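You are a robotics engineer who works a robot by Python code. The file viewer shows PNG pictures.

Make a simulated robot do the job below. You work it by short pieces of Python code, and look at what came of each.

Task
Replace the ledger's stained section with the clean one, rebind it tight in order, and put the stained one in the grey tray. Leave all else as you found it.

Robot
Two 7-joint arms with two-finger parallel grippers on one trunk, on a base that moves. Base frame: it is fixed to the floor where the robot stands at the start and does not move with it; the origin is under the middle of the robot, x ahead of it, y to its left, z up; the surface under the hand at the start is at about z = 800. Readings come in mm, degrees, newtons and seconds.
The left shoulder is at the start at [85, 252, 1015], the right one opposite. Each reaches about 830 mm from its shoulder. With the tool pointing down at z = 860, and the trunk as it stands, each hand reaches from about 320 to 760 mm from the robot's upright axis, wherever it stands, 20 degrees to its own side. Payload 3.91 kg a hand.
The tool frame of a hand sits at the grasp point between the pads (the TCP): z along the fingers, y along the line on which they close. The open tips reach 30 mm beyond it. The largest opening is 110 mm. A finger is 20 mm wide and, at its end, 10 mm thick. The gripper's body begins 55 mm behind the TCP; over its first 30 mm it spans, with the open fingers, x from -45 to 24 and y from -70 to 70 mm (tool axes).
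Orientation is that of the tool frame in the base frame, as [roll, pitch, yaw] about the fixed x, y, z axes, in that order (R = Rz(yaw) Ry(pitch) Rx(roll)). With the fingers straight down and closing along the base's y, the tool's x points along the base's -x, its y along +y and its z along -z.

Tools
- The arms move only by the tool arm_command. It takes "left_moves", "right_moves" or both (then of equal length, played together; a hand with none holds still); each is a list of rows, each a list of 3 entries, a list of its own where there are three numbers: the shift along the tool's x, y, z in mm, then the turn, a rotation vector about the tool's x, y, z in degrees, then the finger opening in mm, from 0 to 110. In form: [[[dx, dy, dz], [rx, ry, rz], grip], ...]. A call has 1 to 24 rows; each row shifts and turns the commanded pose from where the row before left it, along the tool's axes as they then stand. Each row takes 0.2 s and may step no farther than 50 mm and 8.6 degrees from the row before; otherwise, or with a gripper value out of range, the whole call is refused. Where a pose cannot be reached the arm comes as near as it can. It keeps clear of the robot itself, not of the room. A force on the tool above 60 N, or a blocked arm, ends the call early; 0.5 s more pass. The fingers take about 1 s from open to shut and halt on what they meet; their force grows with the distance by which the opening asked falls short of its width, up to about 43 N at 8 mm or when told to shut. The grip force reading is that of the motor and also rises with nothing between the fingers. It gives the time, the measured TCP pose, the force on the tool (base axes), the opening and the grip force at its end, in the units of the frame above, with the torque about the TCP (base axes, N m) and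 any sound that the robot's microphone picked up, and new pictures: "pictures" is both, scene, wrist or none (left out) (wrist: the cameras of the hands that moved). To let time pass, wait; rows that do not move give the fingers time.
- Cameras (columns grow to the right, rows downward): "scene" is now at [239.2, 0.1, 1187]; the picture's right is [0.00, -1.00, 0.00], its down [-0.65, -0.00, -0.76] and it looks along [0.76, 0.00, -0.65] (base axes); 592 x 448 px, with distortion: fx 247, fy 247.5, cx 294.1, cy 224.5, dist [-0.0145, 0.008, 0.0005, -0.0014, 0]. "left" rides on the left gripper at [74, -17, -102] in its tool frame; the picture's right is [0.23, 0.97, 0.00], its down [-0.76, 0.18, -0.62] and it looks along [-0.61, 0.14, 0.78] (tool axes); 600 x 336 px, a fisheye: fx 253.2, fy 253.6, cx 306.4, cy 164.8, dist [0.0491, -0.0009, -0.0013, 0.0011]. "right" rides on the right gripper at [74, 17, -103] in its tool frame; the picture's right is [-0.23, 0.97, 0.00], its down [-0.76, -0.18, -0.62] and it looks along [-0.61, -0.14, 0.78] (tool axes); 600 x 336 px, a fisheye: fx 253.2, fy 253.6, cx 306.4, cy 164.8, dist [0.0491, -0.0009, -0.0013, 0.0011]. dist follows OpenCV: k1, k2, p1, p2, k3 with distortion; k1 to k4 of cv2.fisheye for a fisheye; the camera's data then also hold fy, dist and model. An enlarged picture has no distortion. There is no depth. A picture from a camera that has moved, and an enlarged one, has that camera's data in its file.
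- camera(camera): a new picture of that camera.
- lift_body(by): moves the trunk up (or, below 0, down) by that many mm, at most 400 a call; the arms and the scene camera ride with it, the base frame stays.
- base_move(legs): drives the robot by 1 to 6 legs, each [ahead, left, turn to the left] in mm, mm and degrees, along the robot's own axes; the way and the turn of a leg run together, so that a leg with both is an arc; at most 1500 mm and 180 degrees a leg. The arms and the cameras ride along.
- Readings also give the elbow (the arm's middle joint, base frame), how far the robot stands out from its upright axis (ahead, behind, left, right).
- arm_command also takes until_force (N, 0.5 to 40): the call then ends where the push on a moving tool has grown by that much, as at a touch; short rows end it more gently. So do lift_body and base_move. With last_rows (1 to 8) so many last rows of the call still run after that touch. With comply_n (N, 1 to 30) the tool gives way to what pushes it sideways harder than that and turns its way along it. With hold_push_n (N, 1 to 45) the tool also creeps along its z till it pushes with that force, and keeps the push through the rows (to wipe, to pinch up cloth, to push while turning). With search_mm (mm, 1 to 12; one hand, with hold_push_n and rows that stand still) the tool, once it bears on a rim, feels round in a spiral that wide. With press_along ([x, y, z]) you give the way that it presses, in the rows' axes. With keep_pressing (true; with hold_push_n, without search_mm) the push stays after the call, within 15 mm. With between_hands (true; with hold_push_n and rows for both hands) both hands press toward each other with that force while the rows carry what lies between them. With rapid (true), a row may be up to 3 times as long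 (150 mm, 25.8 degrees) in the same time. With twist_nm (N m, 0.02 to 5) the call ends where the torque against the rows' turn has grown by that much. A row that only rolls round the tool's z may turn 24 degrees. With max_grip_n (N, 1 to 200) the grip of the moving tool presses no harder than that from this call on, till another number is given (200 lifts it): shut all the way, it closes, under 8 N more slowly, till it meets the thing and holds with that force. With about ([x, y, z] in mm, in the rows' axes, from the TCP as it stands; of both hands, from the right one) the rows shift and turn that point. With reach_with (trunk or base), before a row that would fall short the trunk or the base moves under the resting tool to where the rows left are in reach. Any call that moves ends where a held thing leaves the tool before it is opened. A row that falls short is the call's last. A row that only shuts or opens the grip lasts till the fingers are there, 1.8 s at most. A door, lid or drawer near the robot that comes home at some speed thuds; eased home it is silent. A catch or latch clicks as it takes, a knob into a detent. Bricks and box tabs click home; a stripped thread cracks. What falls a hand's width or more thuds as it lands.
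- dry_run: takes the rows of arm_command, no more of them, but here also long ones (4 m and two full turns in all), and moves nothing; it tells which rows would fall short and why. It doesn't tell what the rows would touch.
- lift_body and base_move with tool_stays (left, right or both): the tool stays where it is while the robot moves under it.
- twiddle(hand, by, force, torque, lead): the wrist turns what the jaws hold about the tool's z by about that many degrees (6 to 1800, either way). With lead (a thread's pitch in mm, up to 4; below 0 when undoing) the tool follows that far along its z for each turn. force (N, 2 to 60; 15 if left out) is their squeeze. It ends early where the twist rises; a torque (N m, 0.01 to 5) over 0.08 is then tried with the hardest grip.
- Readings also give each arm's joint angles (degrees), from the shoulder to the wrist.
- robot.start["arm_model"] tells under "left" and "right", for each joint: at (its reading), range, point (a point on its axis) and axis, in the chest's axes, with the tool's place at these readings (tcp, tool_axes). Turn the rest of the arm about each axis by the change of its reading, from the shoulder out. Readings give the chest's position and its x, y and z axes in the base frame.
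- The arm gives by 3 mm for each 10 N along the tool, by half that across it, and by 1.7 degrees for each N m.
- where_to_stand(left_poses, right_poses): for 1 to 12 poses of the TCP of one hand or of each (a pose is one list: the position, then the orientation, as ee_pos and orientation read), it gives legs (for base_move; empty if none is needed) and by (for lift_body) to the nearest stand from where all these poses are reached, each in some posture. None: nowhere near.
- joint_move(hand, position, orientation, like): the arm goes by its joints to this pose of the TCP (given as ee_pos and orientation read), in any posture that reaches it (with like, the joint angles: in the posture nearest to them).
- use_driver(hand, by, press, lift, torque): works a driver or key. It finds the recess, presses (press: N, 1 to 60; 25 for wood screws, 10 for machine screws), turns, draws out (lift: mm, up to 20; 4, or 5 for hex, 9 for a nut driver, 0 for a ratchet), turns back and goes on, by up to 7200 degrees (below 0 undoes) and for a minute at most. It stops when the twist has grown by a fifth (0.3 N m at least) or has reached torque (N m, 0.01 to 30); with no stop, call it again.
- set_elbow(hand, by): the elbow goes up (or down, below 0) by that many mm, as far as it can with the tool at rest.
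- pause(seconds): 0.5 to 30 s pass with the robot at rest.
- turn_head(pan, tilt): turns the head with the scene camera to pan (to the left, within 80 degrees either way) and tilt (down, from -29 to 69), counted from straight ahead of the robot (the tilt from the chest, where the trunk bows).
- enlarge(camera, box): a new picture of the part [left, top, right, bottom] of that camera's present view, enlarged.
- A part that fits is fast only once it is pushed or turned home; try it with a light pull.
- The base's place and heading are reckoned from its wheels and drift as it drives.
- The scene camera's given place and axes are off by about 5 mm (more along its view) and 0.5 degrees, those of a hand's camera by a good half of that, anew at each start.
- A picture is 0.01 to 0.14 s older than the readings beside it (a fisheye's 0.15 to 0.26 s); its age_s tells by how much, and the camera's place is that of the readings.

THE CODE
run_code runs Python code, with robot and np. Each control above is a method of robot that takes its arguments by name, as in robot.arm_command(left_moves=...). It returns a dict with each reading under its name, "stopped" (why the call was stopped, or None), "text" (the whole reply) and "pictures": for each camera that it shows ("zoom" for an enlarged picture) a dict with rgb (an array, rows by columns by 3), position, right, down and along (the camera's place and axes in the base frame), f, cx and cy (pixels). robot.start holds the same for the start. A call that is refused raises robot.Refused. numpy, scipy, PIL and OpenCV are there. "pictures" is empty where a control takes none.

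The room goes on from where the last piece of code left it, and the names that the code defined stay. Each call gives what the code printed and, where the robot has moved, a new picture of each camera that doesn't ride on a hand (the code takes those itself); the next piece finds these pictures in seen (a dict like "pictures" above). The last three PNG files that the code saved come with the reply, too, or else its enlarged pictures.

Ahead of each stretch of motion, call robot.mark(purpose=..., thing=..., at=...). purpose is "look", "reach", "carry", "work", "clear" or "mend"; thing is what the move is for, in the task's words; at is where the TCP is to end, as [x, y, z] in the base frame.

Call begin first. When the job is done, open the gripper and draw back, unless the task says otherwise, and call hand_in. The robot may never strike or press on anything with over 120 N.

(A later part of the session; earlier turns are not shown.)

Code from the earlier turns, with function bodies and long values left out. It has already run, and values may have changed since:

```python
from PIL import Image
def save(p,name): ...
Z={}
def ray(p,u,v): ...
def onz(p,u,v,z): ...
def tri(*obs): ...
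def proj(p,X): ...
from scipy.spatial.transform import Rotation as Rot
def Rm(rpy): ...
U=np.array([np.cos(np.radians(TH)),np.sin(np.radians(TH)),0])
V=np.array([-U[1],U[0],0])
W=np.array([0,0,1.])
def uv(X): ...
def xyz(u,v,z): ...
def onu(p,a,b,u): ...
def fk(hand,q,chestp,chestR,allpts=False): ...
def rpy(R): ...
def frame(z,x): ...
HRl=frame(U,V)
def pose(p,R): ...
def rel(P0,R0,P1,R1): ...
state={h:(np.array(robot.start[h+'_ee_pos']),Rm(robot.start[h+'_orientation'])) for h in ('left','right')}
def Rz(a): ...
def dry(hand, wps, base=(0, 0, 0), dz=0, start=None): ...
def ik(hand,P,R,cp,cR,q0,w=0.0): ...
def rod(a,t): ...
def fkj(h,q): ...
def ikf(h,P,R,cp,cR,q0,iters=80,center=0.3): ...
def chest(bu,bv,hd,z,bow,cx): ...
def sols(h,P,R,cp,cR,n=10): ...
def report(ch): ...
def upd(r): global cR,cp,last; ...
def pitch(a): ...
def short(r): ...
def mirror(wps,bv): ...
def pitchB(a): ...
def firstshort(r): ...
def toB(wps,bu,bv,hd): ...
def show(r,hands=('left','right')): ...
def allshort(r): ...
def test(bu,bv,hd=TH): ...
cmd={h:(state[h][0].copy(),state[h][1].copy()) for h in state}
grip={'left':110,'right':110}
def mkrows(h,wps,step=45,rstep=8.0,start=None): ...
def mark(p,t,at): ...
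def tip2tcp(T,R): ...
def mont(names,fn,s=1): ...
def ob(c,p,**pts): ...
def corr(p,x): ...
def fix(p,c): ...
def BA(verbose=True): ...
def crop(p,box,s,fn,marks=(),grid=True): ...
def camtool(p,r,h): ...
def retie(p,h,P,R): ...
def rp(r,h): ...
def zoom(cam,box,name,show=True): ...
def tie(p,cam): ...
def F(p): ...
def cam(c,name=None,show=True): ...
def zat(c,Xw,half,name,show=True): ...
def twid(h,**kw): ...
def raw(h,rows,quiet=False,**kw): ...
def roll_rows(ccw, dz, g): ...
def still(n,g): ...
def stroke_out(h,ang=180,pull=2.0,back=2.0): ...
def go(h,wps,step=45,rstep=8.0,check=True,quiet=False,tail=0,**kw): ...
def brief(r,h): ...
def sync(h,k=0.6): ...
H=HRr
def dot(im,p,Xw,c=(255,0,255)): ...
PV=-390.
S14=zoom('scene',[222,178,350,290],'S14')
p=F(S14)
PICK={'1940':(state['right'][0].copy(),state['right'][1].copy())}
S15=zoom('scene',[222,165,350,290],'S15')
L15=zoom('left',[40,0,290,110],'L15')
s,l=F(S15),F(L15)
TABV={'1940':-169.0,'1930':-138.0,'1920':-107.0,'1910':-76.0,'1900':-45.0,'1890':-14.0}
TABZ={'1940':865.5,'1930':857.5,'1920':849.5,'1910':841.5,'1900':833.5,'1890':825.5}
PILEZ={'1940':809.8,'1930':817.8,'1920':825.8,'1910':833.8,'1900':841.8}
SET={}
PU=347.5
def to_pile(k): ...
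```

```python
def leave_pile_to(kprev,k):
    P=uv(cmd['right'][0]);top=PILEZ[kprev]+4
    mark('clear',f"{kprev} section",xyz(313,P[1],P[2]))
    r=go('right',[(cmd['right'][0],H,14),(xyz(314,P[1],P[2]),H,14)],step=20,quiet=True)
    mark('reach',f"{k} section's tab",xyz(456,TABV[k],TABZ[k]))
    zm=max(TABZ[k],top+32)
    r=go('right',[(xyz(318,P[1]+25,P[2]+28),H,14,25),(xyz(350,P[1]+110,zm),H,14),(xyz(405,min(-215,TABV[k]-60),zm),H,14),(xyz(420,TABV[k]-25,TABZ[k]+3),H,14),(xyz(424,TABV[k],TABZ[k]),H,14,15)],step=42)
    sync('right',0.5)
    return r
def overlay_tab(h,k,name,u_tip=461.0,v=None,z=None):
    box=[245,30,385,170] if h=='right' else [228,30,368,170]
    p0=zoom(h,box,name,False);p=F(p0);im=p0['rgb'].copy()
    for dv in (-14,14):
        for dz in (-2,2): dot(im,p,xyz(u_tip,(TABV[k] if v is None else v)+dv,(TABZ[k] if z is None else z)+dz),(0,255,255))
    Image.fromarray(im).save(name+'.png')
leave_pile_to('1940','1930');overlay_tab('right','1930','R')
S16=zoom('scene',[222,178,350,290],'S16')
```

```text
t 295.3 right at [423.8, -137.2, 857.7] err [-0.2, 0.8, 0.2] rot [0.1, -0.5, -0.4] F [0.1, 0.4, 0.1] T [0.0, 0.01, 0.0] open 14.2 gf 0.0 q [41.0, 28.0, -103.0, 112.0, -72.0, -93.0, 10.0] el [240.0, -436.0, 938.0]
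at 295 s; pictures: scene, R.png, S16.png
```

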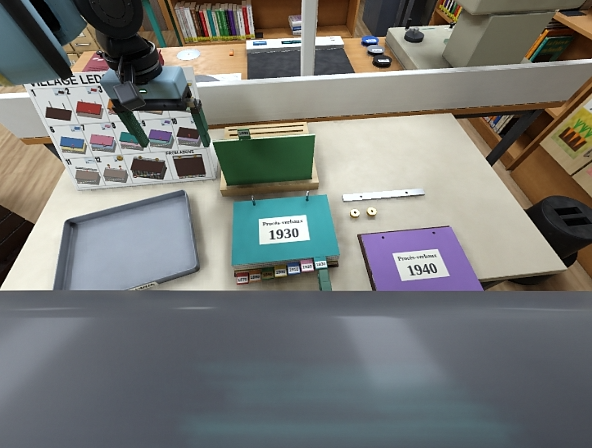

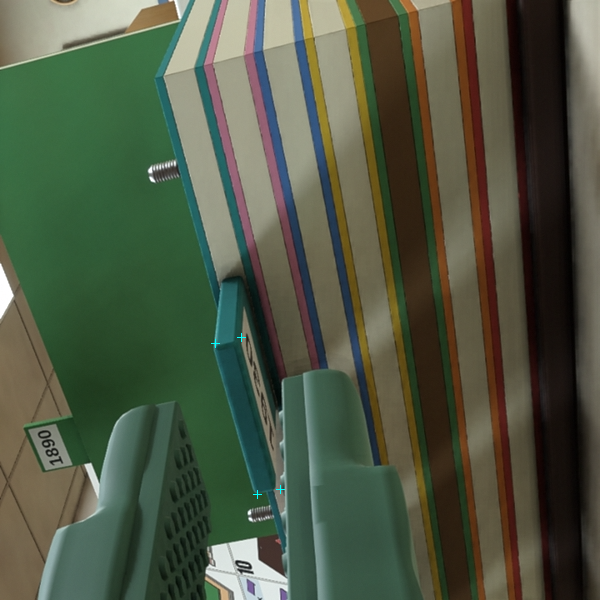

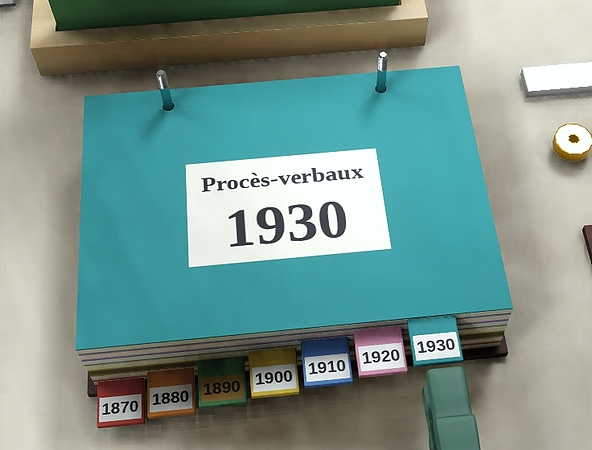

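```python
def grab_ledger(k):
    v,z=TABV[k],TABZ[k]
    r=go('right',[(xyz(445,v,z),H,14,10),(xyz(456,v,z),H,14,4)],until_force=3.5)
    if r['stopped']: return False
    r=go('right',[(cmd['right'][0],H,0)],max_grip_n=200)
    PICK[k]=(state['right'][0].copy(),state['right'][1].copy())
    mark('carry',f"{k} section",xyz(PU,v-329.5,PILEZ[k]))
    return 2.5<r['right_opening']<4.5
if grab_ledger('1930'):
    r=to_pile('1930')
    if abs(state['right'][0][2]-PILEZ['1930'])<2.5:
        leave_pile_to('1930','1920');overlay_tab('right','1920','R')
S16=zoom('scene',[222,178,350,290],'S16')
```

```text
t 297.1 right at [456.5, -138.2, 856.5] err [0.5, -0.2, -1.0] rot [-0.3, 0.1, 0.1] F [-0.7, -0.3, 1.0] T [-0.0, -0.01, -0.03] open 14.2 gf 0.1 q [43.0, 27.0, -101.0, 110.0, -68.0, -89.0, 11.0] el [253.0, -438.0, 946.0]
t 297.6 right at [456.5, -138.2, 857.0] err [0.5, -0.2, -0.5] rot [-0.2, 0.1, 0.3] F [-0.8, 0.1, 1.9] T [0.01, -0.08, -0.02] open 3.2 gf 42.6 q [43.0, 27.0, -101.0, 110.0, -68.0, -89.0, 11.0] el [253.0, -438.0, 946.0]
t 300.2 right at [457.1, -139.2, 907.9] err [1.1, -1.2, -0.1] rot [-0.1, 0.3, 0.3] F [-0.5, -1.4, -2.7] T [-0.2, 0.33, -0.01] open 3.5 gf 43.2 q [45.0, 29.0, -99.0, 120.0, -65.0, -91.0, 3.0] el [261.0, -446.0, 950.0]
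t 303.9 right at [348.9, -468.9, 827.3] err [1.4, -1.4, 0.5] rot [-0.2, 0.3, -0.0] F [-0.1, 0.4, -2.5] T [-0.2, 0.28, 0.01] open 3.5 gf 43.4 q [40.0, 73.0, -111.0, 106.0, -88.0, -86.0, 58.0] el [141.0, -606.0, 1103.0]
t 306.2 right at [348.6, -468.7, 818.6] err [1.1, -1.2, 0.0] rot [0.1, -0.2, 0.1] F [-0.1, -0.1, 2.0] T [-0.06, 0.12, 0.03] open 3.5 gf 42.4 q [40.0, 71.0, -111.0, 104.0, -88.0, -87.0, 59.0] el [141.0, -601.0, 1096.0]
  > stopped in row 9 (right hand): the force on the tool changed by as much as was asked; the commanded pose now lies on the row's line, as far along as the tool got
t 310.8 right at [425.0, -107.9, 847.1] err [1.0, -0.9, -2.4] rot [0.1, -0.2, -0.0] F [-0.1, 0.8, -0.4] T [0.0, 0.0, 0.02] open 14.4 gf 0.0 q [38.0, 23.0, -101.0, 107.0, -72.0, -92.0, 10.0] el [235.0, -407.0, 925.0]
at 311 s; pictures: scene, R.png, S16.png
```

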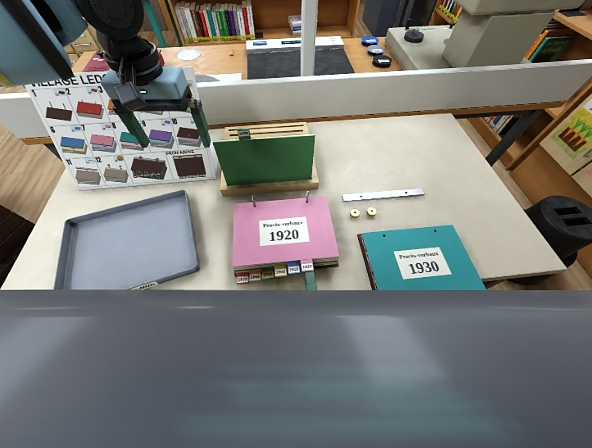

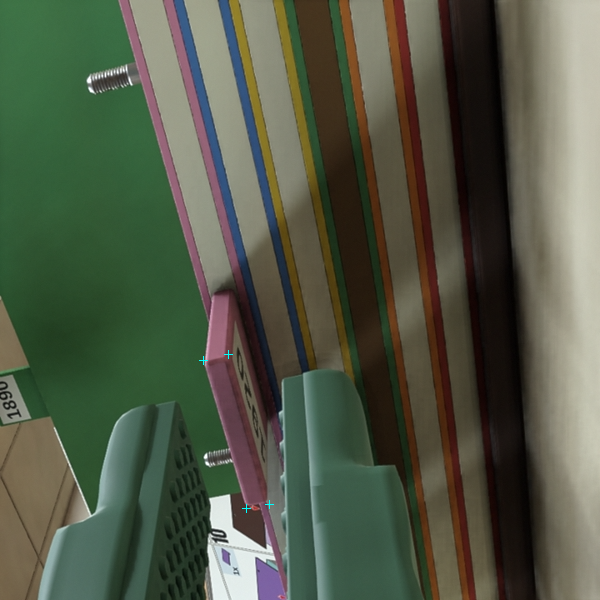

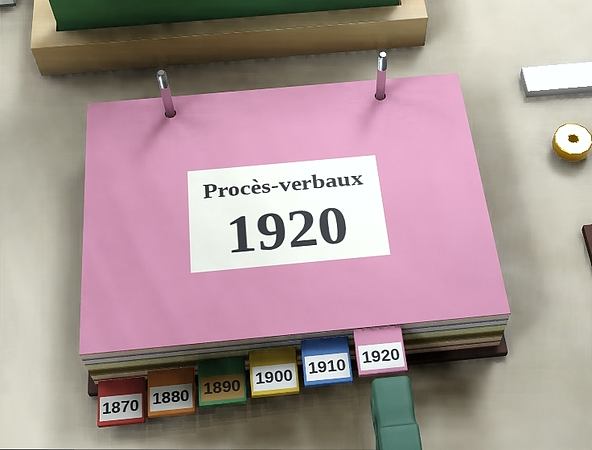

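```python
sync('right',0.5)
if grab_ledger('1920'):
    r=to_pile('1920')
    if abs(state['right'][0][2]-PILEZ['1920'])<2.5:
        leave_pile_to('1920','1910');overlay_tab('right','1910','R')
S16=zoom('scene',[222,178,350,290],'S16')
```

```text
t 312.5 right at [454.2, -108.3, 850.0] err [-1.8, -1.3, 0.5] rot [-0.2, 0.4, 0.2] F [-0.5, 0.2, 0.0] T [-0.03, 0.02, 0.02] open 14.4 gf 0.0 q [40.0, 22.0, -99.0, 106.0, -69.0, -89.0, 9.0] el [248.0, -405.0, 929.0]
t 313.1 right at [454.3, -108.6, 849.9] err [-1.7, -1.6, 0.4] rot [-0.3, 0.3, 0.1] F [-0.2, -0.4, -0.2] T [0.06, -0.12, 0.04] open 3.3 gf 42.3 q [40.0, 22.0, -99.0, 106.0, -69.0, -89.0, 9.0] el [249.0, -407.0, 928.0]
t 315.9 right at [455.2, -107.4, 907.3] err [-0.8, -0.4, -0.7] rot [-0.1, -0.0, 0.1] F [-0.7, -0.2, -1.8] T [-0.11, 0.34, 0.0] open 3.5 gf 43.1 q [42.0, 24.0, -97.0, 117.0, -66.0, -91.0, 0.0] el [256.0, -416.0, 937.0]
t 319.7 right at [347.4, -436.6, 835.5] err [-0.1, -0.1, 0.7] rot [-0.1, -0.0, 0.1] F [-0.1, 0.5, -2.5] T [-0.12, 0.34, 0.04] open 3.5 gf 42.6 q [37.0, 72.0, -108.0, 111.0, -88.0, -86.0, 52.0] el [137.0, -606.0, 1096.0]
t 322.2 right at [348.2, -437.0, 825.1] err [0.7, -0.5, 0.0] rot [0.0, -0.1, 0.1] F [0.8, -0.7, 1.6] T [0.02, 0.08, 0.04] open 3.5 gf 43.2 q [37.0, 70.0, -108.0, 108.0, -88.0, -87.0, 53.0] el [140.0, -599.0, 1090.0]
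  > stopped in row 9 (right hand): the force on the tool changed by as much as was asked; the commanded pose now lies on the row's line, as far along as the tool got
t 326.4 right at [423.8, -76.3, 842.1] err [-0.2, -0.3, 0.6] rot [0.1, 0.3, 0.1] F [-1.0, 0.3, -0.5] T [0.01, 0.01, 0.02] open 14.4 gf 0.1 q [35.0, 18.0, -99.0, 102.0, -73.0, -90.0, 8.0] el [225.0, -376.0, 916.0]
scene camera moved [-2.5   0.2   2.42]
at 326 s; pictures: scene, R.png, S16.png
```

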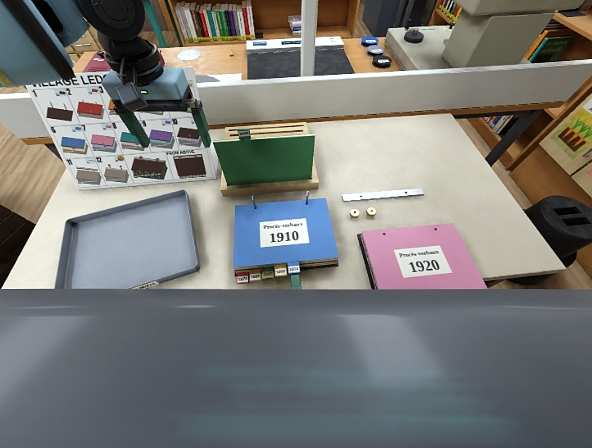

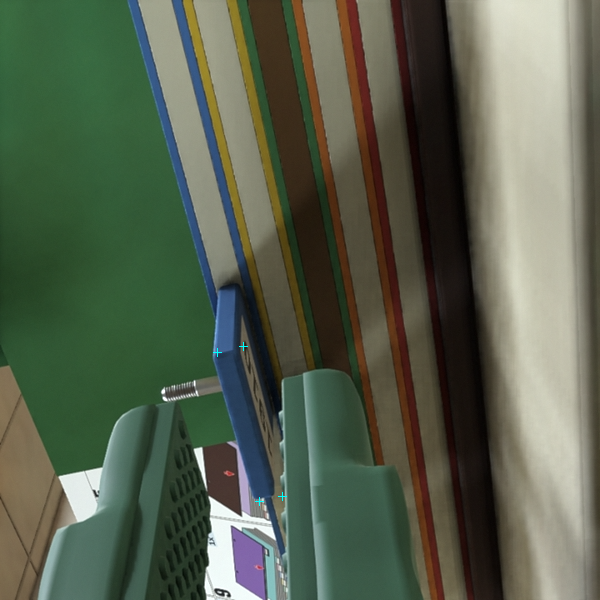

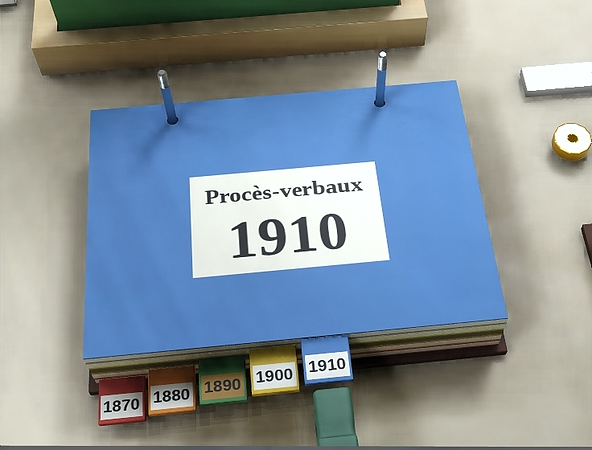

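```python
if grab_ledger('1910'):
    r=to_pile('1910')
    if abs(state['right'][0][2]-PILEZ['1910'])<2.5:
        leave_pile_to('1910','1900');overlay_tab('right','1900','R')
S16=zoom('scene',[222,178,350,290],'S16');print(last['chest position'],last['trunk travel left (down, up)'])
```

```text
t 328.2 right at [454.7, -77.4, 840.5] err [-1.3, -1.4, -1.0] rot [0.1, 0.3, 0.2] F [-0.1, -0.1, 0.0] T [0.01, -0.0, 0.01] open 14.4 gf 0.1 q [37.0, 17.0, -96.0, 100.0, -70.0, -87.0, 9.0] el [237.0, -378.0, 918.0]
t 328.8 right at [454.6, -76.8, 841.5] err [-1.4, -0.8, 0.0] rot [-0.3, -0.1, 0.1] F [-0.8, -2.5, 4.7] T [0.09, -0.07, -0.01] open 3.2 gf 43.0 q [37.0, 17.0, -96.0, 100.0, -71.0, -87.0, 9.0] el [237.0, -378.0, 918.0]
t 332.1 right at [455.9, -77.0, 907.5] err [-0.1, -1.0, -0.5] rot [-0.2, 0.1, 0.1] F [-0.4, 0.1, -1.0] T [-0.05, 0.26, -0.05] open 3.5 gf 42.7 q [40.0, 18.0, -95.0, 113.0, -67.0, -90.0, -2.0] el [250.0, -385.0, 927.0]
t 335.8 right at [348.1, -406.1, 843.6] err [0.6, -0.6, 0.8] rot [-0.3, 0.2, 0.2] F [0.4, 0.1, -3.6] T [-0.06, 0.33, -0.02] open 3.5 gf 43.3 q [34.0, 70.0, -105.0, 115.0, -88.0, -86.0, 46.0] el [138.0, -599.0, 1085.0]
t 338.1 right at [348.3, -406.6, 834.4] err [0.8, -1.1, 0.0] rot [-0.1, -0.2, 0.0] F [0.2, -0.9, 0.9] T [0.07, 0.11, 0.02] open 3.5 gf 42.8 q [34.0, 68.0, -105.0, 112.0, -88.0, -87.0, 47.0] el [136.0, -593.0, 1078.0]
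  > stopped in row 9 (right hand): the force on the tool changed by as much as was asked; the commanded pose now lies on the row's line, as far along as the tool got
t 342.6 right at [422.9, -44.7, 831.4] err [-1.1, 0.3, -2.1] rot [-0.1, -0.1, -0.1] F [0.3, 0.9, 0.3] T [-0.02, 0.01, 0.01] open 14.7 gf 0.1 q [32.0, 12.0, -97.0, 96.0, -75.0, -89.0, 8.0] el [218.0, -344.0, 905.0]
scene camera moved [-2.8   0.1   2.92]
[143.9, -12.2, 1229.0] [-477.0, 37.0]
at 343 s; pictures: scene, R.png, S16.png
```

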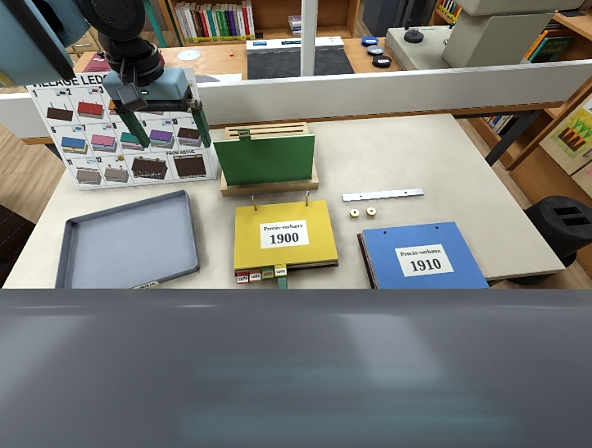

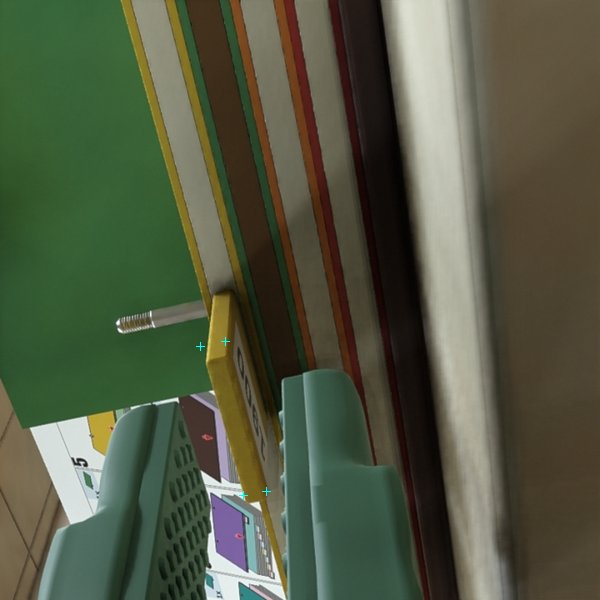

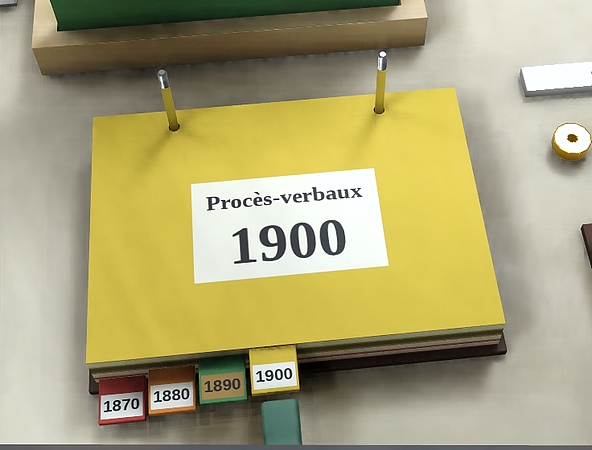

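```python
if grab_ledger('1900'):
    mark('carry',"1900 section",xyz(440,-335,912))
    r=go('right',[(xyz(456,-45,908),H,0)],step=5,until_force=6)
    if not r['stopped']:
        S17=zoom('scene',[222,160,350,285],'S17');L17=zoom('left',[40,0,290,110],'L17');R17=zoom('right',[255,0,405,150],'R17');Z['P17']=state['right']
        r=go('right',[(xyz(455,-70,911),H,0,15),(xyz(442,-310,912),H,0),(xyz(440,-335,912),H,0,15)],step=35)
S18=zoom('scene',[222,178,350,290],'S18')
```

```text
t 344.5 right at [456.2, -47.1, 831.5] err [0.2, -2.1, -2.0] rot [-0.1, -0.0, 0.1] F [-0.1, -0.4, 0.0] T [-0.01, 0.0, 0.0] open 14.7 gf 0.0 q [35.0, 12.0, -94.0, 94.0, -72.0, -85.0, 9.0] el [233.0, -343.0, 910.0]
t 345.0 right at [456.4, -45.8, 833.3] err [0.4, -0.8, -0.2] rot [-0.1, -0.2, 0.0] F [-1.1, -1.8, 5.7] T [0.02, -0.04, -0.02] open 3.5 gf 43.0 q [35.0, 12.0, -94.0, 94.0, -73.0, -85.0, 9.0] el [233.0, -343.0, 910.0]
t 348.4 right at [455.5, -46.0, 907.2] err [-0.5, -1.0, -0.8] rot [-0.2, 0.4, -0.0] F [0.3, 0.3, -2.9] T [0.05, 0.34, 0.0] open 3.3 gf 43.3 q [38.0, 13.0, -93.0, 109.0, -68.0, -88.0, -4.0] el [245.0, -354.0, 918.0]
scene camera moved [-2.4  -0.2   2.82]
t 351.1 right at [441.7, -336.4, 911.5] err [1.7, -1.4, -0.5] rot [-0.1, 0.4, -0.0] F [0.2, -0.0, -2.3] T [0.03, 0.33, -0.03] open 3.3 gf 43.1 q [40.0, 65.0, -93.0, 128.0, -72.0, -76.0, 26.0] el [169.0, -590.0, 1072.0]
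scene camera moved [-3.2  -0.5   3.62]
at 351 s; pictures: scene, L17.png, R17.png, S18.png
```

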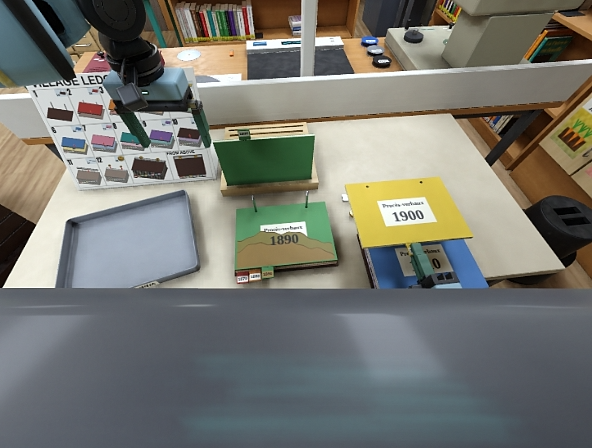

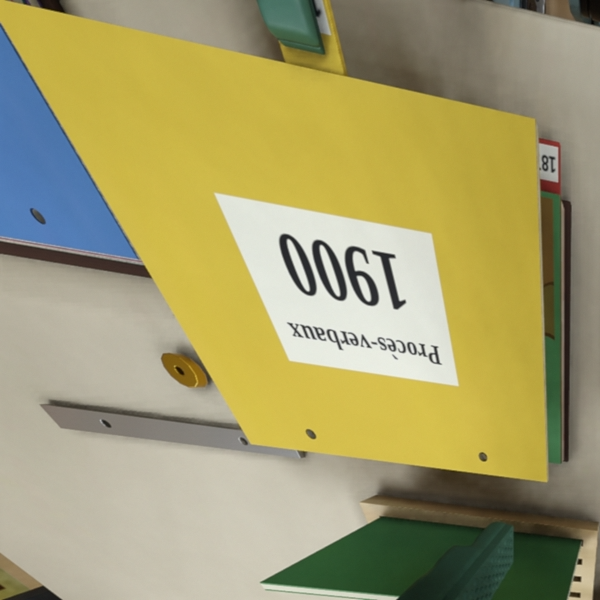

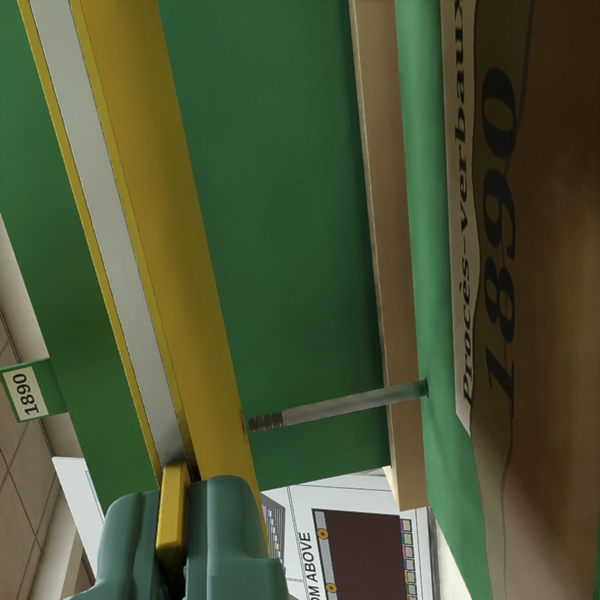

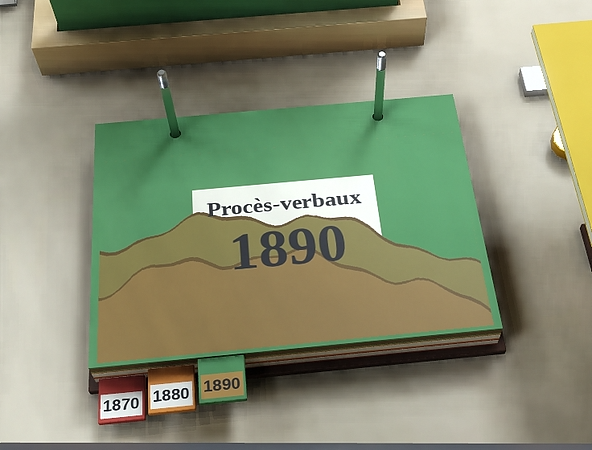

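```python
def tie(p,cam):
    p['cam']=cam
    if cam=='scene': p['pos_raw']=p['position'].copy()
    else: retie(p,cam,*state[cam])
    return p
T3=zoom('scene',[45,180,210,295],'T3');TL=zoom('left',[335,0,545,120],'TL');G3=zoom('scene',[205,115,325,200],'G3')
p=F(S18);print('posts',uv(onz(p,161.3,73.3,895.3)),uv(onz(p,382.3,54.5,895.3)))
```

```text
posts [655.12   9.62 895.3 ] [ 655.41 -131.02  895.3 ]
at 351 s; pictures: T3.png, TL.png, G3.png
```

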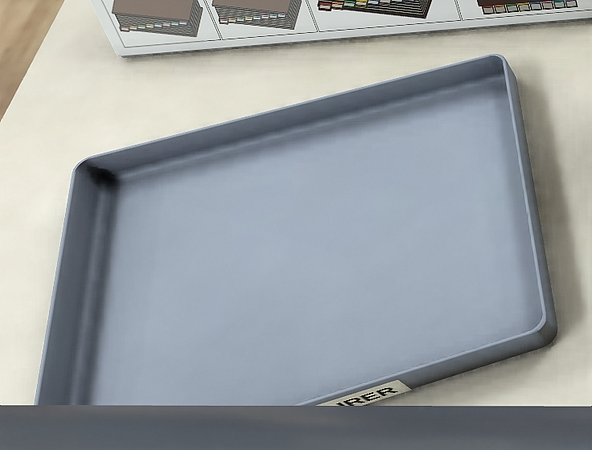

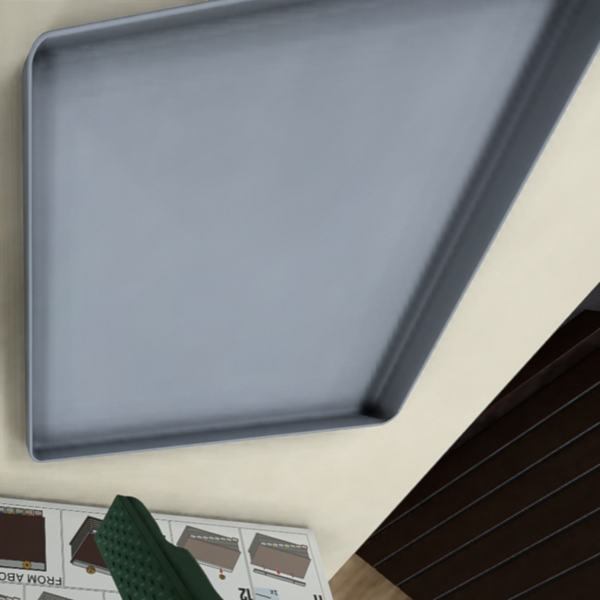

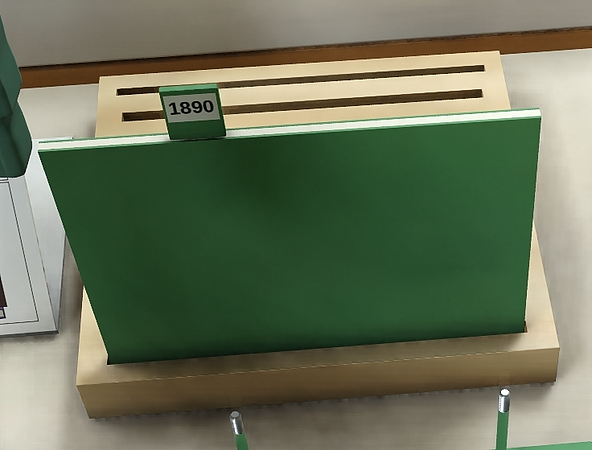

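```python
s,l=F(T3),F(TL)
for k,a,b in (('FR',(542,329),(36,38)),('BR',(502,57),(32,459)),('BL',(77,164),(392,418))):
    Xp,e=tri((s,*a),(l,*b));print(k,uv(Xp),e)
for zt in (825,830):
    print(zt,'front rim',uv(onz(s,520,339,zt)),uv(onz(s,310,403,zt)),uv(onz(l,60,29,zt)),uv(onz(l,200,2,zt)))
    print('back rim',uv(onz(s,480,59,zt)),uv(onz(s,100,155,zt)),'right rim',uv(onz(s,544,300,zt)),uv(onz(s,508,80,zt)),'left rim',uv(onz(s,70,190,zt)),uv(onz(s,36,400,zt)))
g=F(G3)
print('clean top near corners',uv(onz(g,39,151,986)),uv(onz(g,540.5,116,986)),'far',uv(onz(g,39,141,986)),uv(onz(g,540,107.5,986)))
print('slot level',uv(onz(g,108,364,829)),uv(onz(g,524,332,829)),'rack front',uv(onz(g,77,386,829)),uv(onz(g,559,348,829)),uv(onz(g,89,418,799.5)))
print('tab',uv(onz(g,160,89,1014)),uv(onz(g,221,85,1014)),'root',uv(onz(g,170,139,986)),uv(onz(g,225,135.5,986)))
```

```text
FR [507.01 158.46 829.22] [0.9, 0.9]
BR [753.73 216.39 827.24] [0.4, 0.4]
BL [677.94 518.6  831.19] [0.5, 0.5]
825 front rim [503.43 173.23 825.  ] [473.   303.77 825.  ] [500.85 172.28 825.  ] [482.68 245.67 825.  ]
back rim [755.64 234.89 825.  ] [689.76 511.34 825.  ] right rim [530.84 160.07 825.  ] [730.82 209.2  825.  ] left rim [659.3  522.04 825.  ] [493.92 481.89 825.  ]
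830 front rim [501.2 171.2 830. ] [471.04 300.58 830.  ] [502.16 171.6  830.  ] [484.23 243.99 830.  ]
back rim [751.17 232.32 830.  ] [685.87 506.31 830.  ] right rim [528.37 158.16 830.  ] [726.56 206.86 830.  ] left rim [655.68 516.92 830.  ] [491.77 477.12 830.  ]
clean top near corners [758.56  91.4  986.  ] [ 758.08 -158.8   986.  ] far [766.08  91.92 986.  ] [ 764.63 -159.53  986.  ]
slot level [757.72  93.82 829.  ] [ 756.45 -159.21  829.  ] rack front [742.36 111.52 829.  ] [ 741.32 -178.53  829.  ] [741.66 111.6  799.5 ]
tab [ 761.95   26.63 1014.  ] [ 761.8    -2.46 1014.  ] root [760.59  27.13 986.  ] [760.29  -0.14 986.  ]
at 351 s; pictures: none, as the robot has not moved
```

```python
cmd['left']=(state['left'][0].copy(),state['left'][1].copy());grip['left']=110
HL=HRl
def rollz(a): return Rot.from_rotvec([0,0,np.radians(a)]).as_matrix()
mark('reach',"stained 1890 section's tab",xyz(456,-14,825.5))
wps=[(xyz(625,135,990),pitch(62)@HL@rollz(-45),60),(xyz(530,115,915),pitch(25)@HL@rollz(-8),25),(xyz(440,70,870),pitch(3)@HL,13),(xyz(424,10,840),HL,13),(xyz(423,-14,829),HL,13,15)]
print([np.round(uv(w[1][:,0]),2) for w in wps]);rows,_,_=mkrows('left',wps);print(len(rows),robot.dry_run(left_moves=rows)['text'])
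```

```text
[array([-0.62,  0.71, -0.33]), array([-0.06,  0.99, -0.13]), array([0., 1., 0.]), array([0., 1., 0.]), array([0., 1., 0.])]
20 every row is in reach
at 351 s; pictures: scene
```

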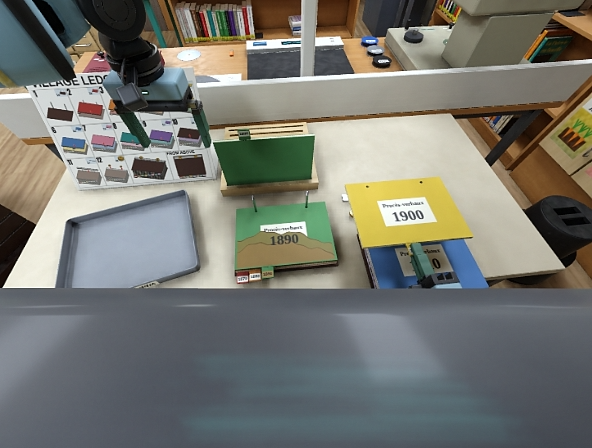

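```python
r=go('left',wps);sync('left',0.7)
overlay_tab('left','1890','L');S19=zoom('scene',[222,178,350,290],'S19')
```

```text
t 355.6 left at [422.5, -15.4, 829.3] err [-0.5, -1.4, 0.3] rot [0.0, 0.1, -0.1] F [0.1, 0.3, -0.3] T [0.0, 0.0, 0.0] open 13.0 gf 0.0 q [35.0, 19.0, -100.0, 101.0, -72.0, -103.0, 11.0] el [291.0, 272.0, 914.0]
at 356 s; pictures: scene, L.png, S19.png
```

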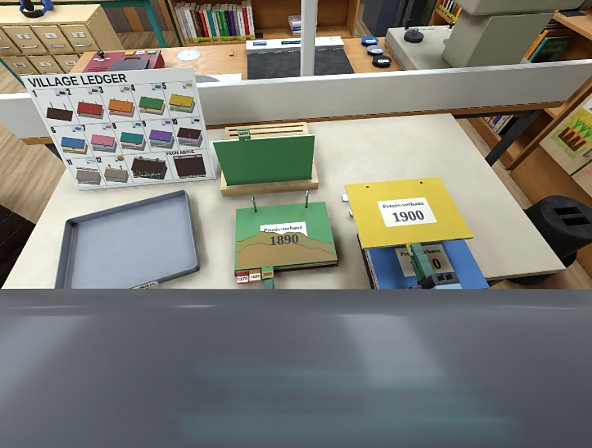

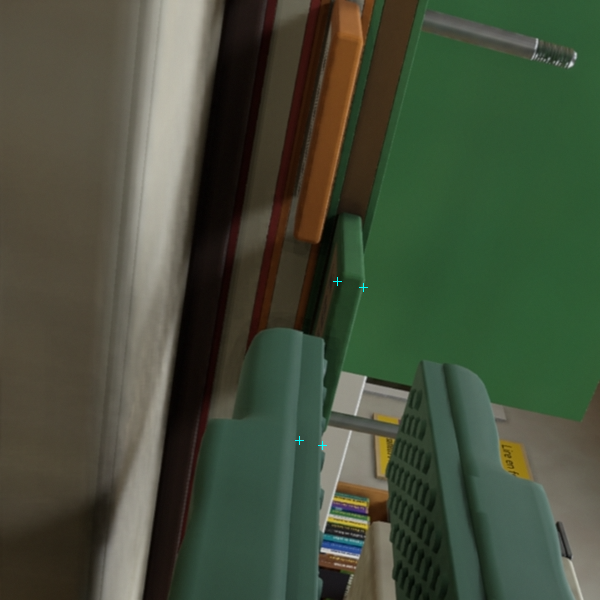

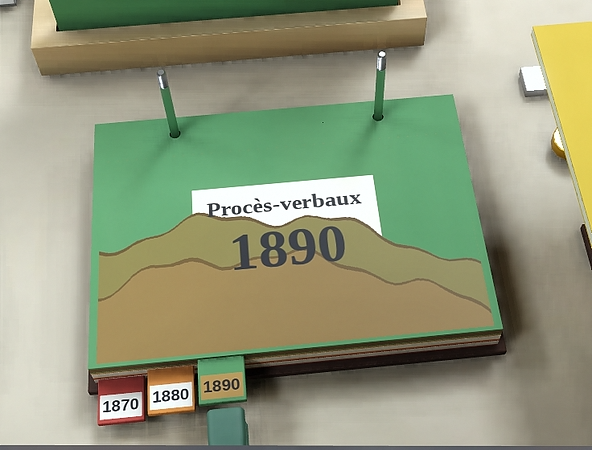

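```python
r=go('left',[(xyz(430,-14,826.8),HL,13,5),(xyz(446,-14,826.8),HL,13,8),(xyz(456,-14,826.5),HL,13,4)],until_force=3)
if not r['stopped']:
    r=go('left',[(xyz(456,-14,826),HL,0)],max_grip_n=200)
    PICK['1890']=(state['left'][0].copy(),state['left'][1].copy())
    L20=zoom('left',[248,60,368,180],'L20')
    TT=13.4;Ut=Rz(TT)@U;Vt=Rz(TT)@V
    def tray(a,b,z): return a*Ut+b*Vt+z*W
    mark('carry',"stained 1890 section",tray(571,237.5,854))
    r=go('left',[(xyz(456,-14,909),HL,0)],step=5,until_force=6)
    S21=zoom('scene',[222,160,350,285],'S21');L21=zoom('left',[208,0,358,150],'L21');Z['P21']=state['left']
```

```text
t 357.7 left at [455.9, -14.9, 827.0] err [-0.1, -0.9, 0.5] rot [0.0, 0.1, -0.2] F [0.8, 0.3, 0.0] T [-0.03, -0.01, -0.01] open 13.0 gf 0.0 q [34.0, 20.0, -95.0, 99.0, -71.0, -97.0, 12.0] el [297.0, 280.0, 918.0]
t 358.4 left at [456.3, -14.9, 826.5] err [0.3, -0.9, 0.5] rot [0.0, 0.2, -0.2] F [0.3, 0.3, -0.2] T [-0.02, 0.01, 0.0] open 3.1 gf 43.3 q [34.0, 20.0, -95.0, 99.0, -71.0, -97.0, 12.0] el [297.0, 280.0, 918.0]
t 362.2 left at [457.6, -13.7, 910.0] err [1.6, 0.3, 1.0] rot [-0.0, -0.0, 0.1] F [-0.5, -0.1, -2.3] T [0.08, 0.31, 0.0] open 3.1 gf 43.2 q [34.0, 22.0, -90.0, 116.0, -72.0, -97.0, -3.0] el [299.0, 291.0, 921.0]
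at 362 s; pictures: scene, L20.png, S21.png, L21.png
```

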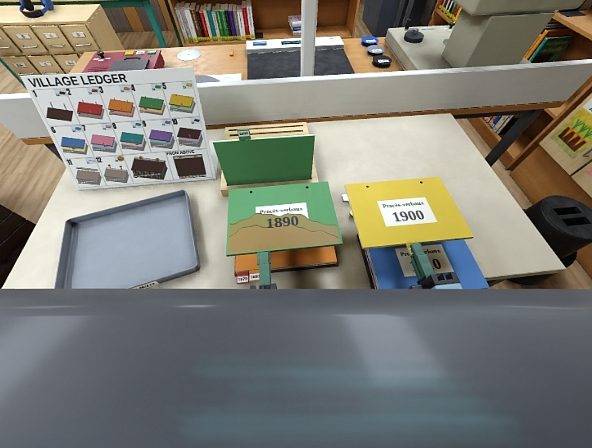

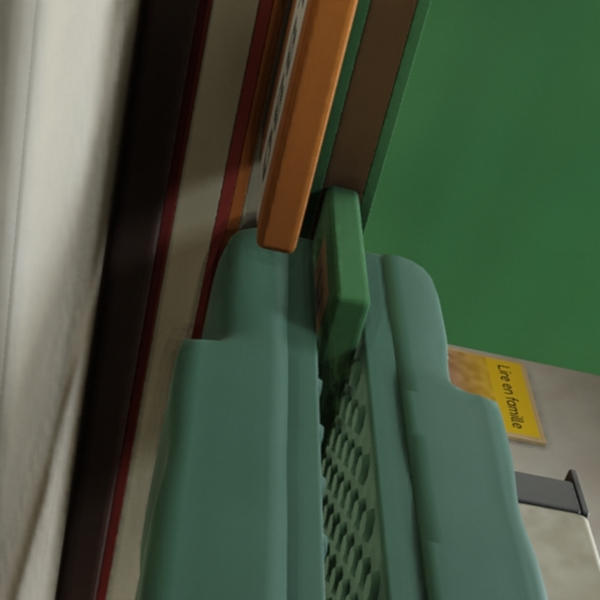

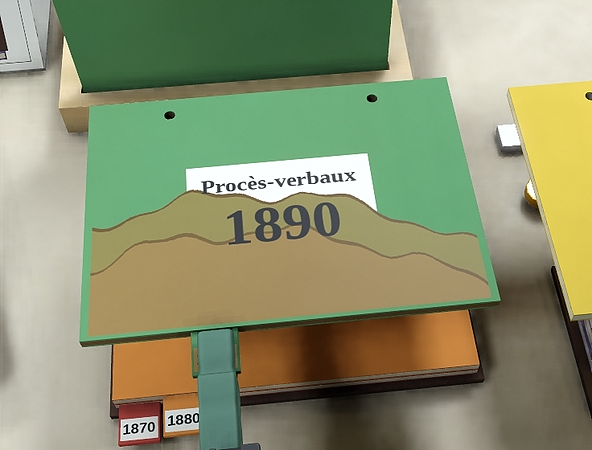

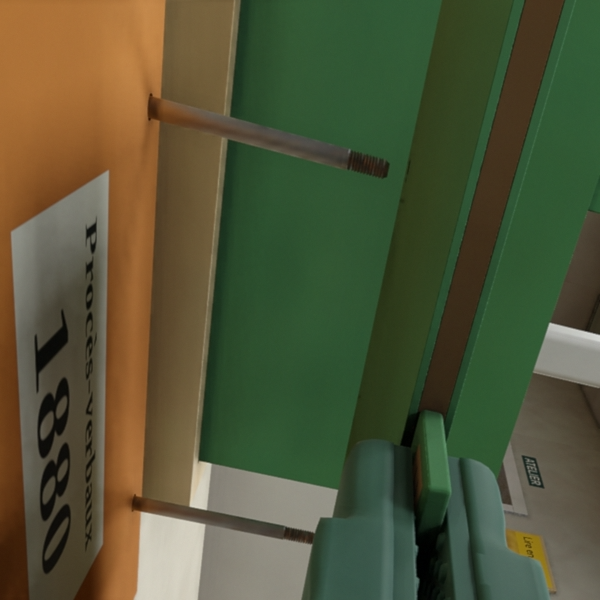

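```python
sync('left',0.5)
def RT(phi): return Rz(TT)@pitch(phi)@HL
wps=[(xyz(457,15,912),HL,0,15),(xyz(470,215,915),Rz(6)@HL,0),(tray(566,225,905),RT(7),0),(tray(569,237.5,885),RT(13),0,20),(tray(569,237.5,866),RT(13),0,10)]
r=go('left',wps,step=36)
T4=zoom('scene',[45,180,210,295],'T4');cam('left')
```

```text
t 365.9 left at [497.0, 363.0, 865.4] err [-1.5, 0.1, -0.6] rot [-0.29, -0.07, 0.1] F [0.3, -0.5, -3.2] T [0.04, 0.32, -0.02] open 3.1 gf 43.2 q [31.0, 78.0, -84.0, 122.0, -52.0, -80.0, 41.0] el [248.0, 524.0, 1130.0]
at 366 s; pictures: scene, T4.png, left.png
```

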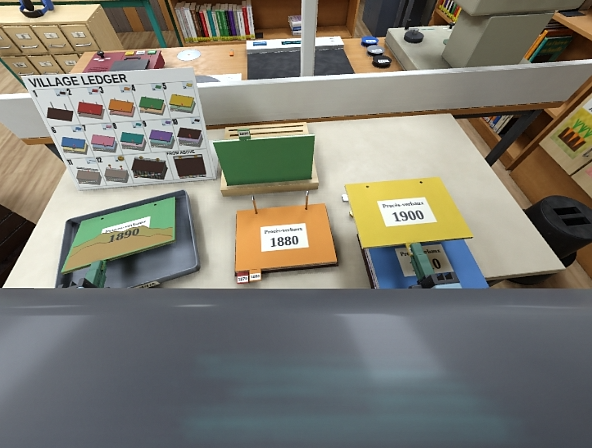

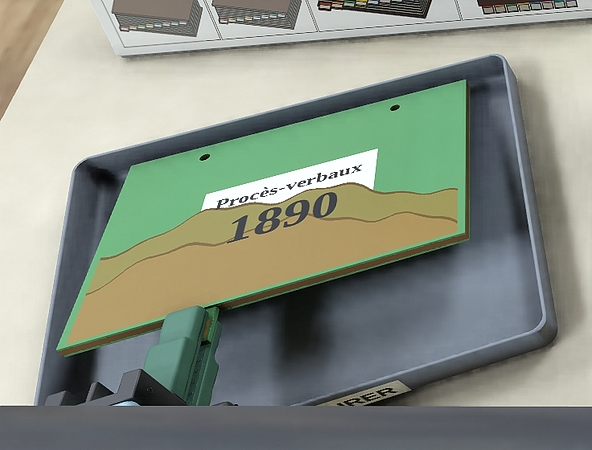

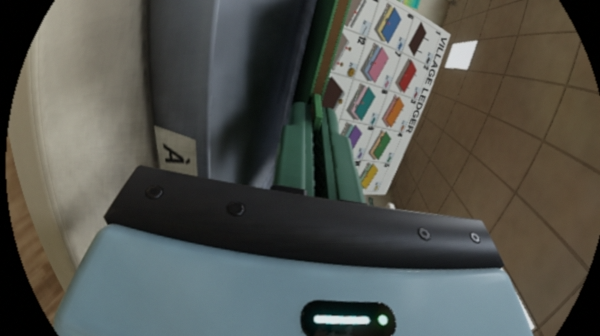

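```python
r=go('left',[(tray(569,237.5,851),RT(13),0)],step=1.5,until_force=2.0,tail=2)
P=state['left'][0];print(P@Ut,P@Vt,P[2])
def lowpose(Qa,Qz,phi,w):
    d=np.array([np.cos(np.radians(phi)),-np.sin(np.radians(phi))]);n=np.array([-d[1],d[0]])
    T=np.array([Qa,Qz])-30*d+w/2*n;Q=np.array([Qa,Qz])
    rim=Qz+(Qa-529.5)*np.tan(np.radians(phi))-15/d[0]
    body=T-55*d-57*n
    # distance of the rim's top corner in front of the body's face, or under its side
    rel_=np.array([526.5,829.5])-T
    return T,dict(tipbottom=round((Q-10*n)[1],1),overrim=round(rim-829.5,1),body=body.round(1),rim_tool=(round(rel_@d,1),round(rel_@n,1)))
zf=P[2]-213*np.sin(np.radians(13.7))-4;print('floor about',zf)
PLAN=[]
for phi,al,s,w in ((13,13.4,25,12),(20,12,24,20),(28,10.5,22,26),(36,8.5,19,30),(44,6.5,15,30),(52,4.6,10,30),(54,2.4,1,30)):
    Ta=776-208*np.cos(np.radians(al));Tz=802.5+208*np.sin(np.radians(al))+2
    Qa=Ta+s*np.cos(np.radians(phi));Qz=Tz-s*np.sin(np.radians(phi))
    T,info=lowpose(Qa,Qz,phi,w);print(phi,T,round(Qa,1),round(Qz,1),info);PLAN.append((T,phi,w))
```

```text
t 368.2 left at [497.1, 362.9, 854.3] err [-1.3, -0.0, 0.0] rot [-0.12, -0.34, 0.1] F [-0.2, 0.4, -1.2] T [0.08, 0.04, 0.05] open 3.1 gf 43.3 q [30.0, 76.0, -84.0, 120.0, -53.0, -80.0, 41.0] el [249.0, 519.0, 1121.0]
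  > stopped in row 9 (left hand): the force on the tool changed by as much as was asked; the commanded pose now lies on the row's line, as far along as the tool got
567.7035655088413 237.8066897893094 854.3
floor about 799.8534748880231
13 [570.14 859.67] 598.0 847.1 {'tipbottom': np.float64(837.3), 'overrim': np.float64(18.0), 'body': array([503.7, 816.5]), 'rim_tool': (np.float64(-35.7), np.float64(-39.2))}
20 [570.33 859.19] 595.1 839.5 {'tipbottom': np.float64(830.1), 'overrim': np.float64(18.0), 'body': array([499.1, 824.4]), 'rim_tool': (np.float64(-31.0), np.float64(-42.9))}
28 [570.52 857.64] 590.9 832.1 {'tipbottom': np.float64(823.2), 'overrim': np.float64(18.2), 'body': array([495.2, 833.1]), 'rim_tool': (np.float64(-25.7), np.float64(-45.5))}
36 [570.2  853.85] 585.7 824.1 {'tipbottom': np.float64(816.0), 'overrim': np.float64(16.8), 'body': array([492.2, 840.1]), 'rim_tool': (np.float64(-21.0), np.float64(-45.4))}
44 [568.97 849.26] 580.1 817.6 {'tipbottom': np.float64(810.4), 'overrim': np.float64(16.2), 'body': array([489.8, 846.5]), 'rim_tool': (np.float64(-16.8), np.float64(-43.7))}
52 [568.18 846.18] 574.8 813.3 {'tipbottom': np.float64(807.1), 'overrim': np.float64(17.5), 'body': array([489.4, 854.4]), 'rim_tool': (np.float64(-12.5), np.float64(-43.1))}
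54 [563.27 845.49] 568.8 812.4 {'tipbottom': np.float64(806.5), 'overrim': np.float64(11.4), 'body': array([484.8, 856.5]), 'rim_tool': (np.float64(-8.7), np.float64(-39.1))}
at 368 s; pictures: scene
```

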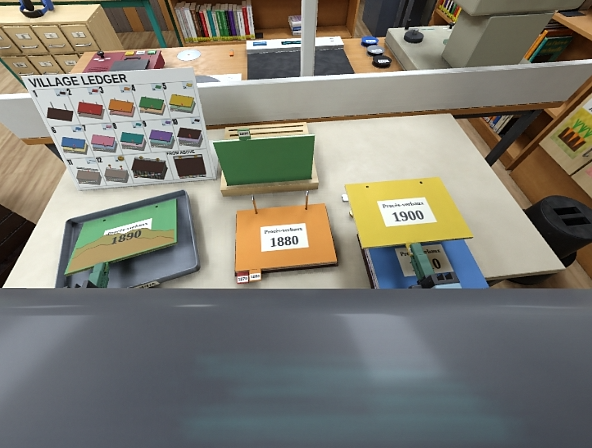

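```python
mark('carry',"stained 1890 section",tray(562,237.5,845))
wps=[(tray(T[0]-1.2,237.5,T[1]),RT(phi),w,4) for T,phi,w in PLAN]
r=go('left',wps,rstep=4.5,until_force=8)
L22=zoom('left',[208,30,378,200],'L22');T5=zoom('scene',[45,180,210,295],'T5')
```

```text
t 371.4 left at [490.9, 361.0, 845.5] err [-0.8, -0.3, 0.0] rot [-0.17, -0.14, 0.0] F [-0.4, 0.4, -0.4] T [-0.01, -0.03, -0.04] open 30.2 gf 0.0 q [40.0, 88.0, -76.0, 130.0, 5.0, -53.0, 12.0] el [245.0, 535.0, 1192.0]
at 371 s; pictures: scene, L22.png, T5.png
```

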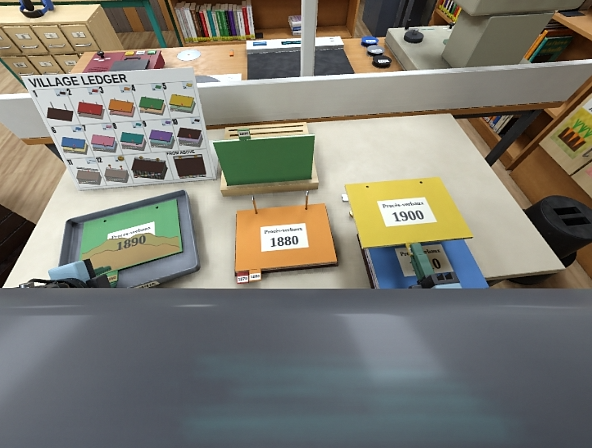

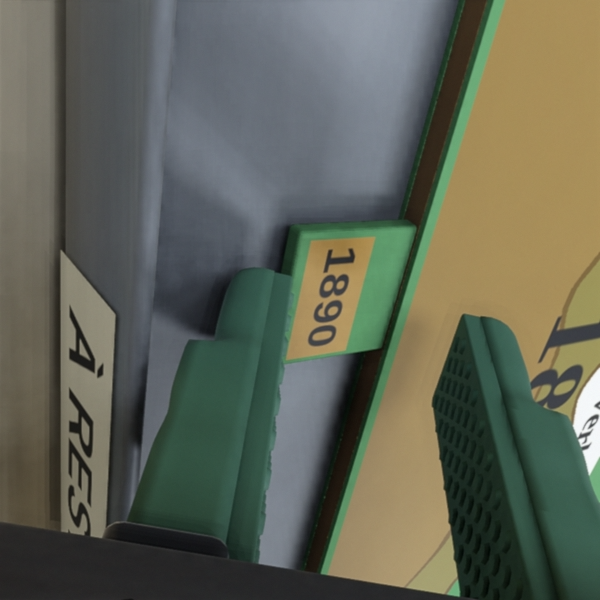

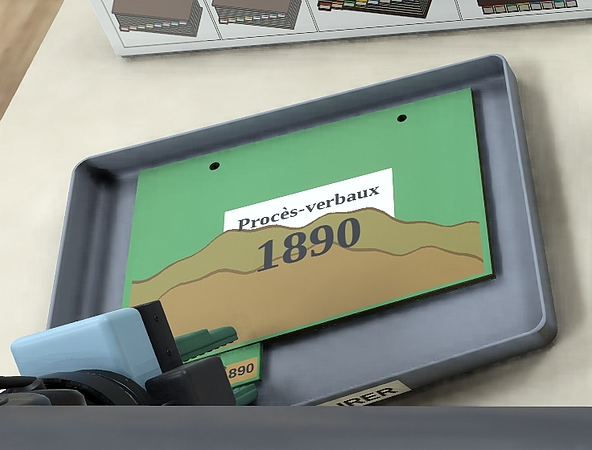

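```python
P0=cmd['left'][0];R54=RT(54)
mark('clear',"stained 1890 section",P0-4*Ut-45*R54[:,2])
r=go('left',[(P0-4*Ut,R54,30,2),(P0-4*Ut-12*R54[:,2],R54,30,4),(P0-4*Ut-45*R54[:,2],R54,30,20)])
VL=pitch(90)@HL
mark('reach',"clean 1890 section's tab",xyz(762.3,12.5,1019))
r=go('left',[(xyz(540,310,950),Rz(9)@pitch(66)@HL,26),(xyz(660,150,1040),Rz(3)@pitch(82)@HL,22),(xyz(750,25,1060),VL,20),(xyz(762,12.5,1054),VL,20,12)],step=42)
sync('left',0.7)
L23=zoom('left',[238,40,378,180],'L23');G4=zoom('scene',[215,100,295,160],'G4');T6=zoom('scene',[45,180,210,295],'T6')
```

```text
t 373.3 left at [460.4, 354.1, 881.7] err [-1.7, -0.1, -0.2] rot [-0.17, -0.14, 0.0] F [-0.6, -0.2, -0.2] T [0.01, 0.02, 0.01] open 30.2 gf 0.0 q [40.0, 94.0, -76.0, 139.0, 4.0, -56.0, 14.0] el [229.0, 540.0, 1226.0]
t 376.8 left at [761.1, 11.5, 1056.9] err [-0.9, -1.0, 2.9] rot [-0.1, 0.1, -0.1] F [-0.5, 0.6, 1.2] T [-0.01, 0.0, -0.01] open 20.1 gf 0.0 q [99.0, 9.0, -68.0, 48.0, 70.0, -101.0, -48.0] el [517.0, 195.0, 1197.0]
at 377 s; pictures: scene, L23.png, G4.png, T6.png
```

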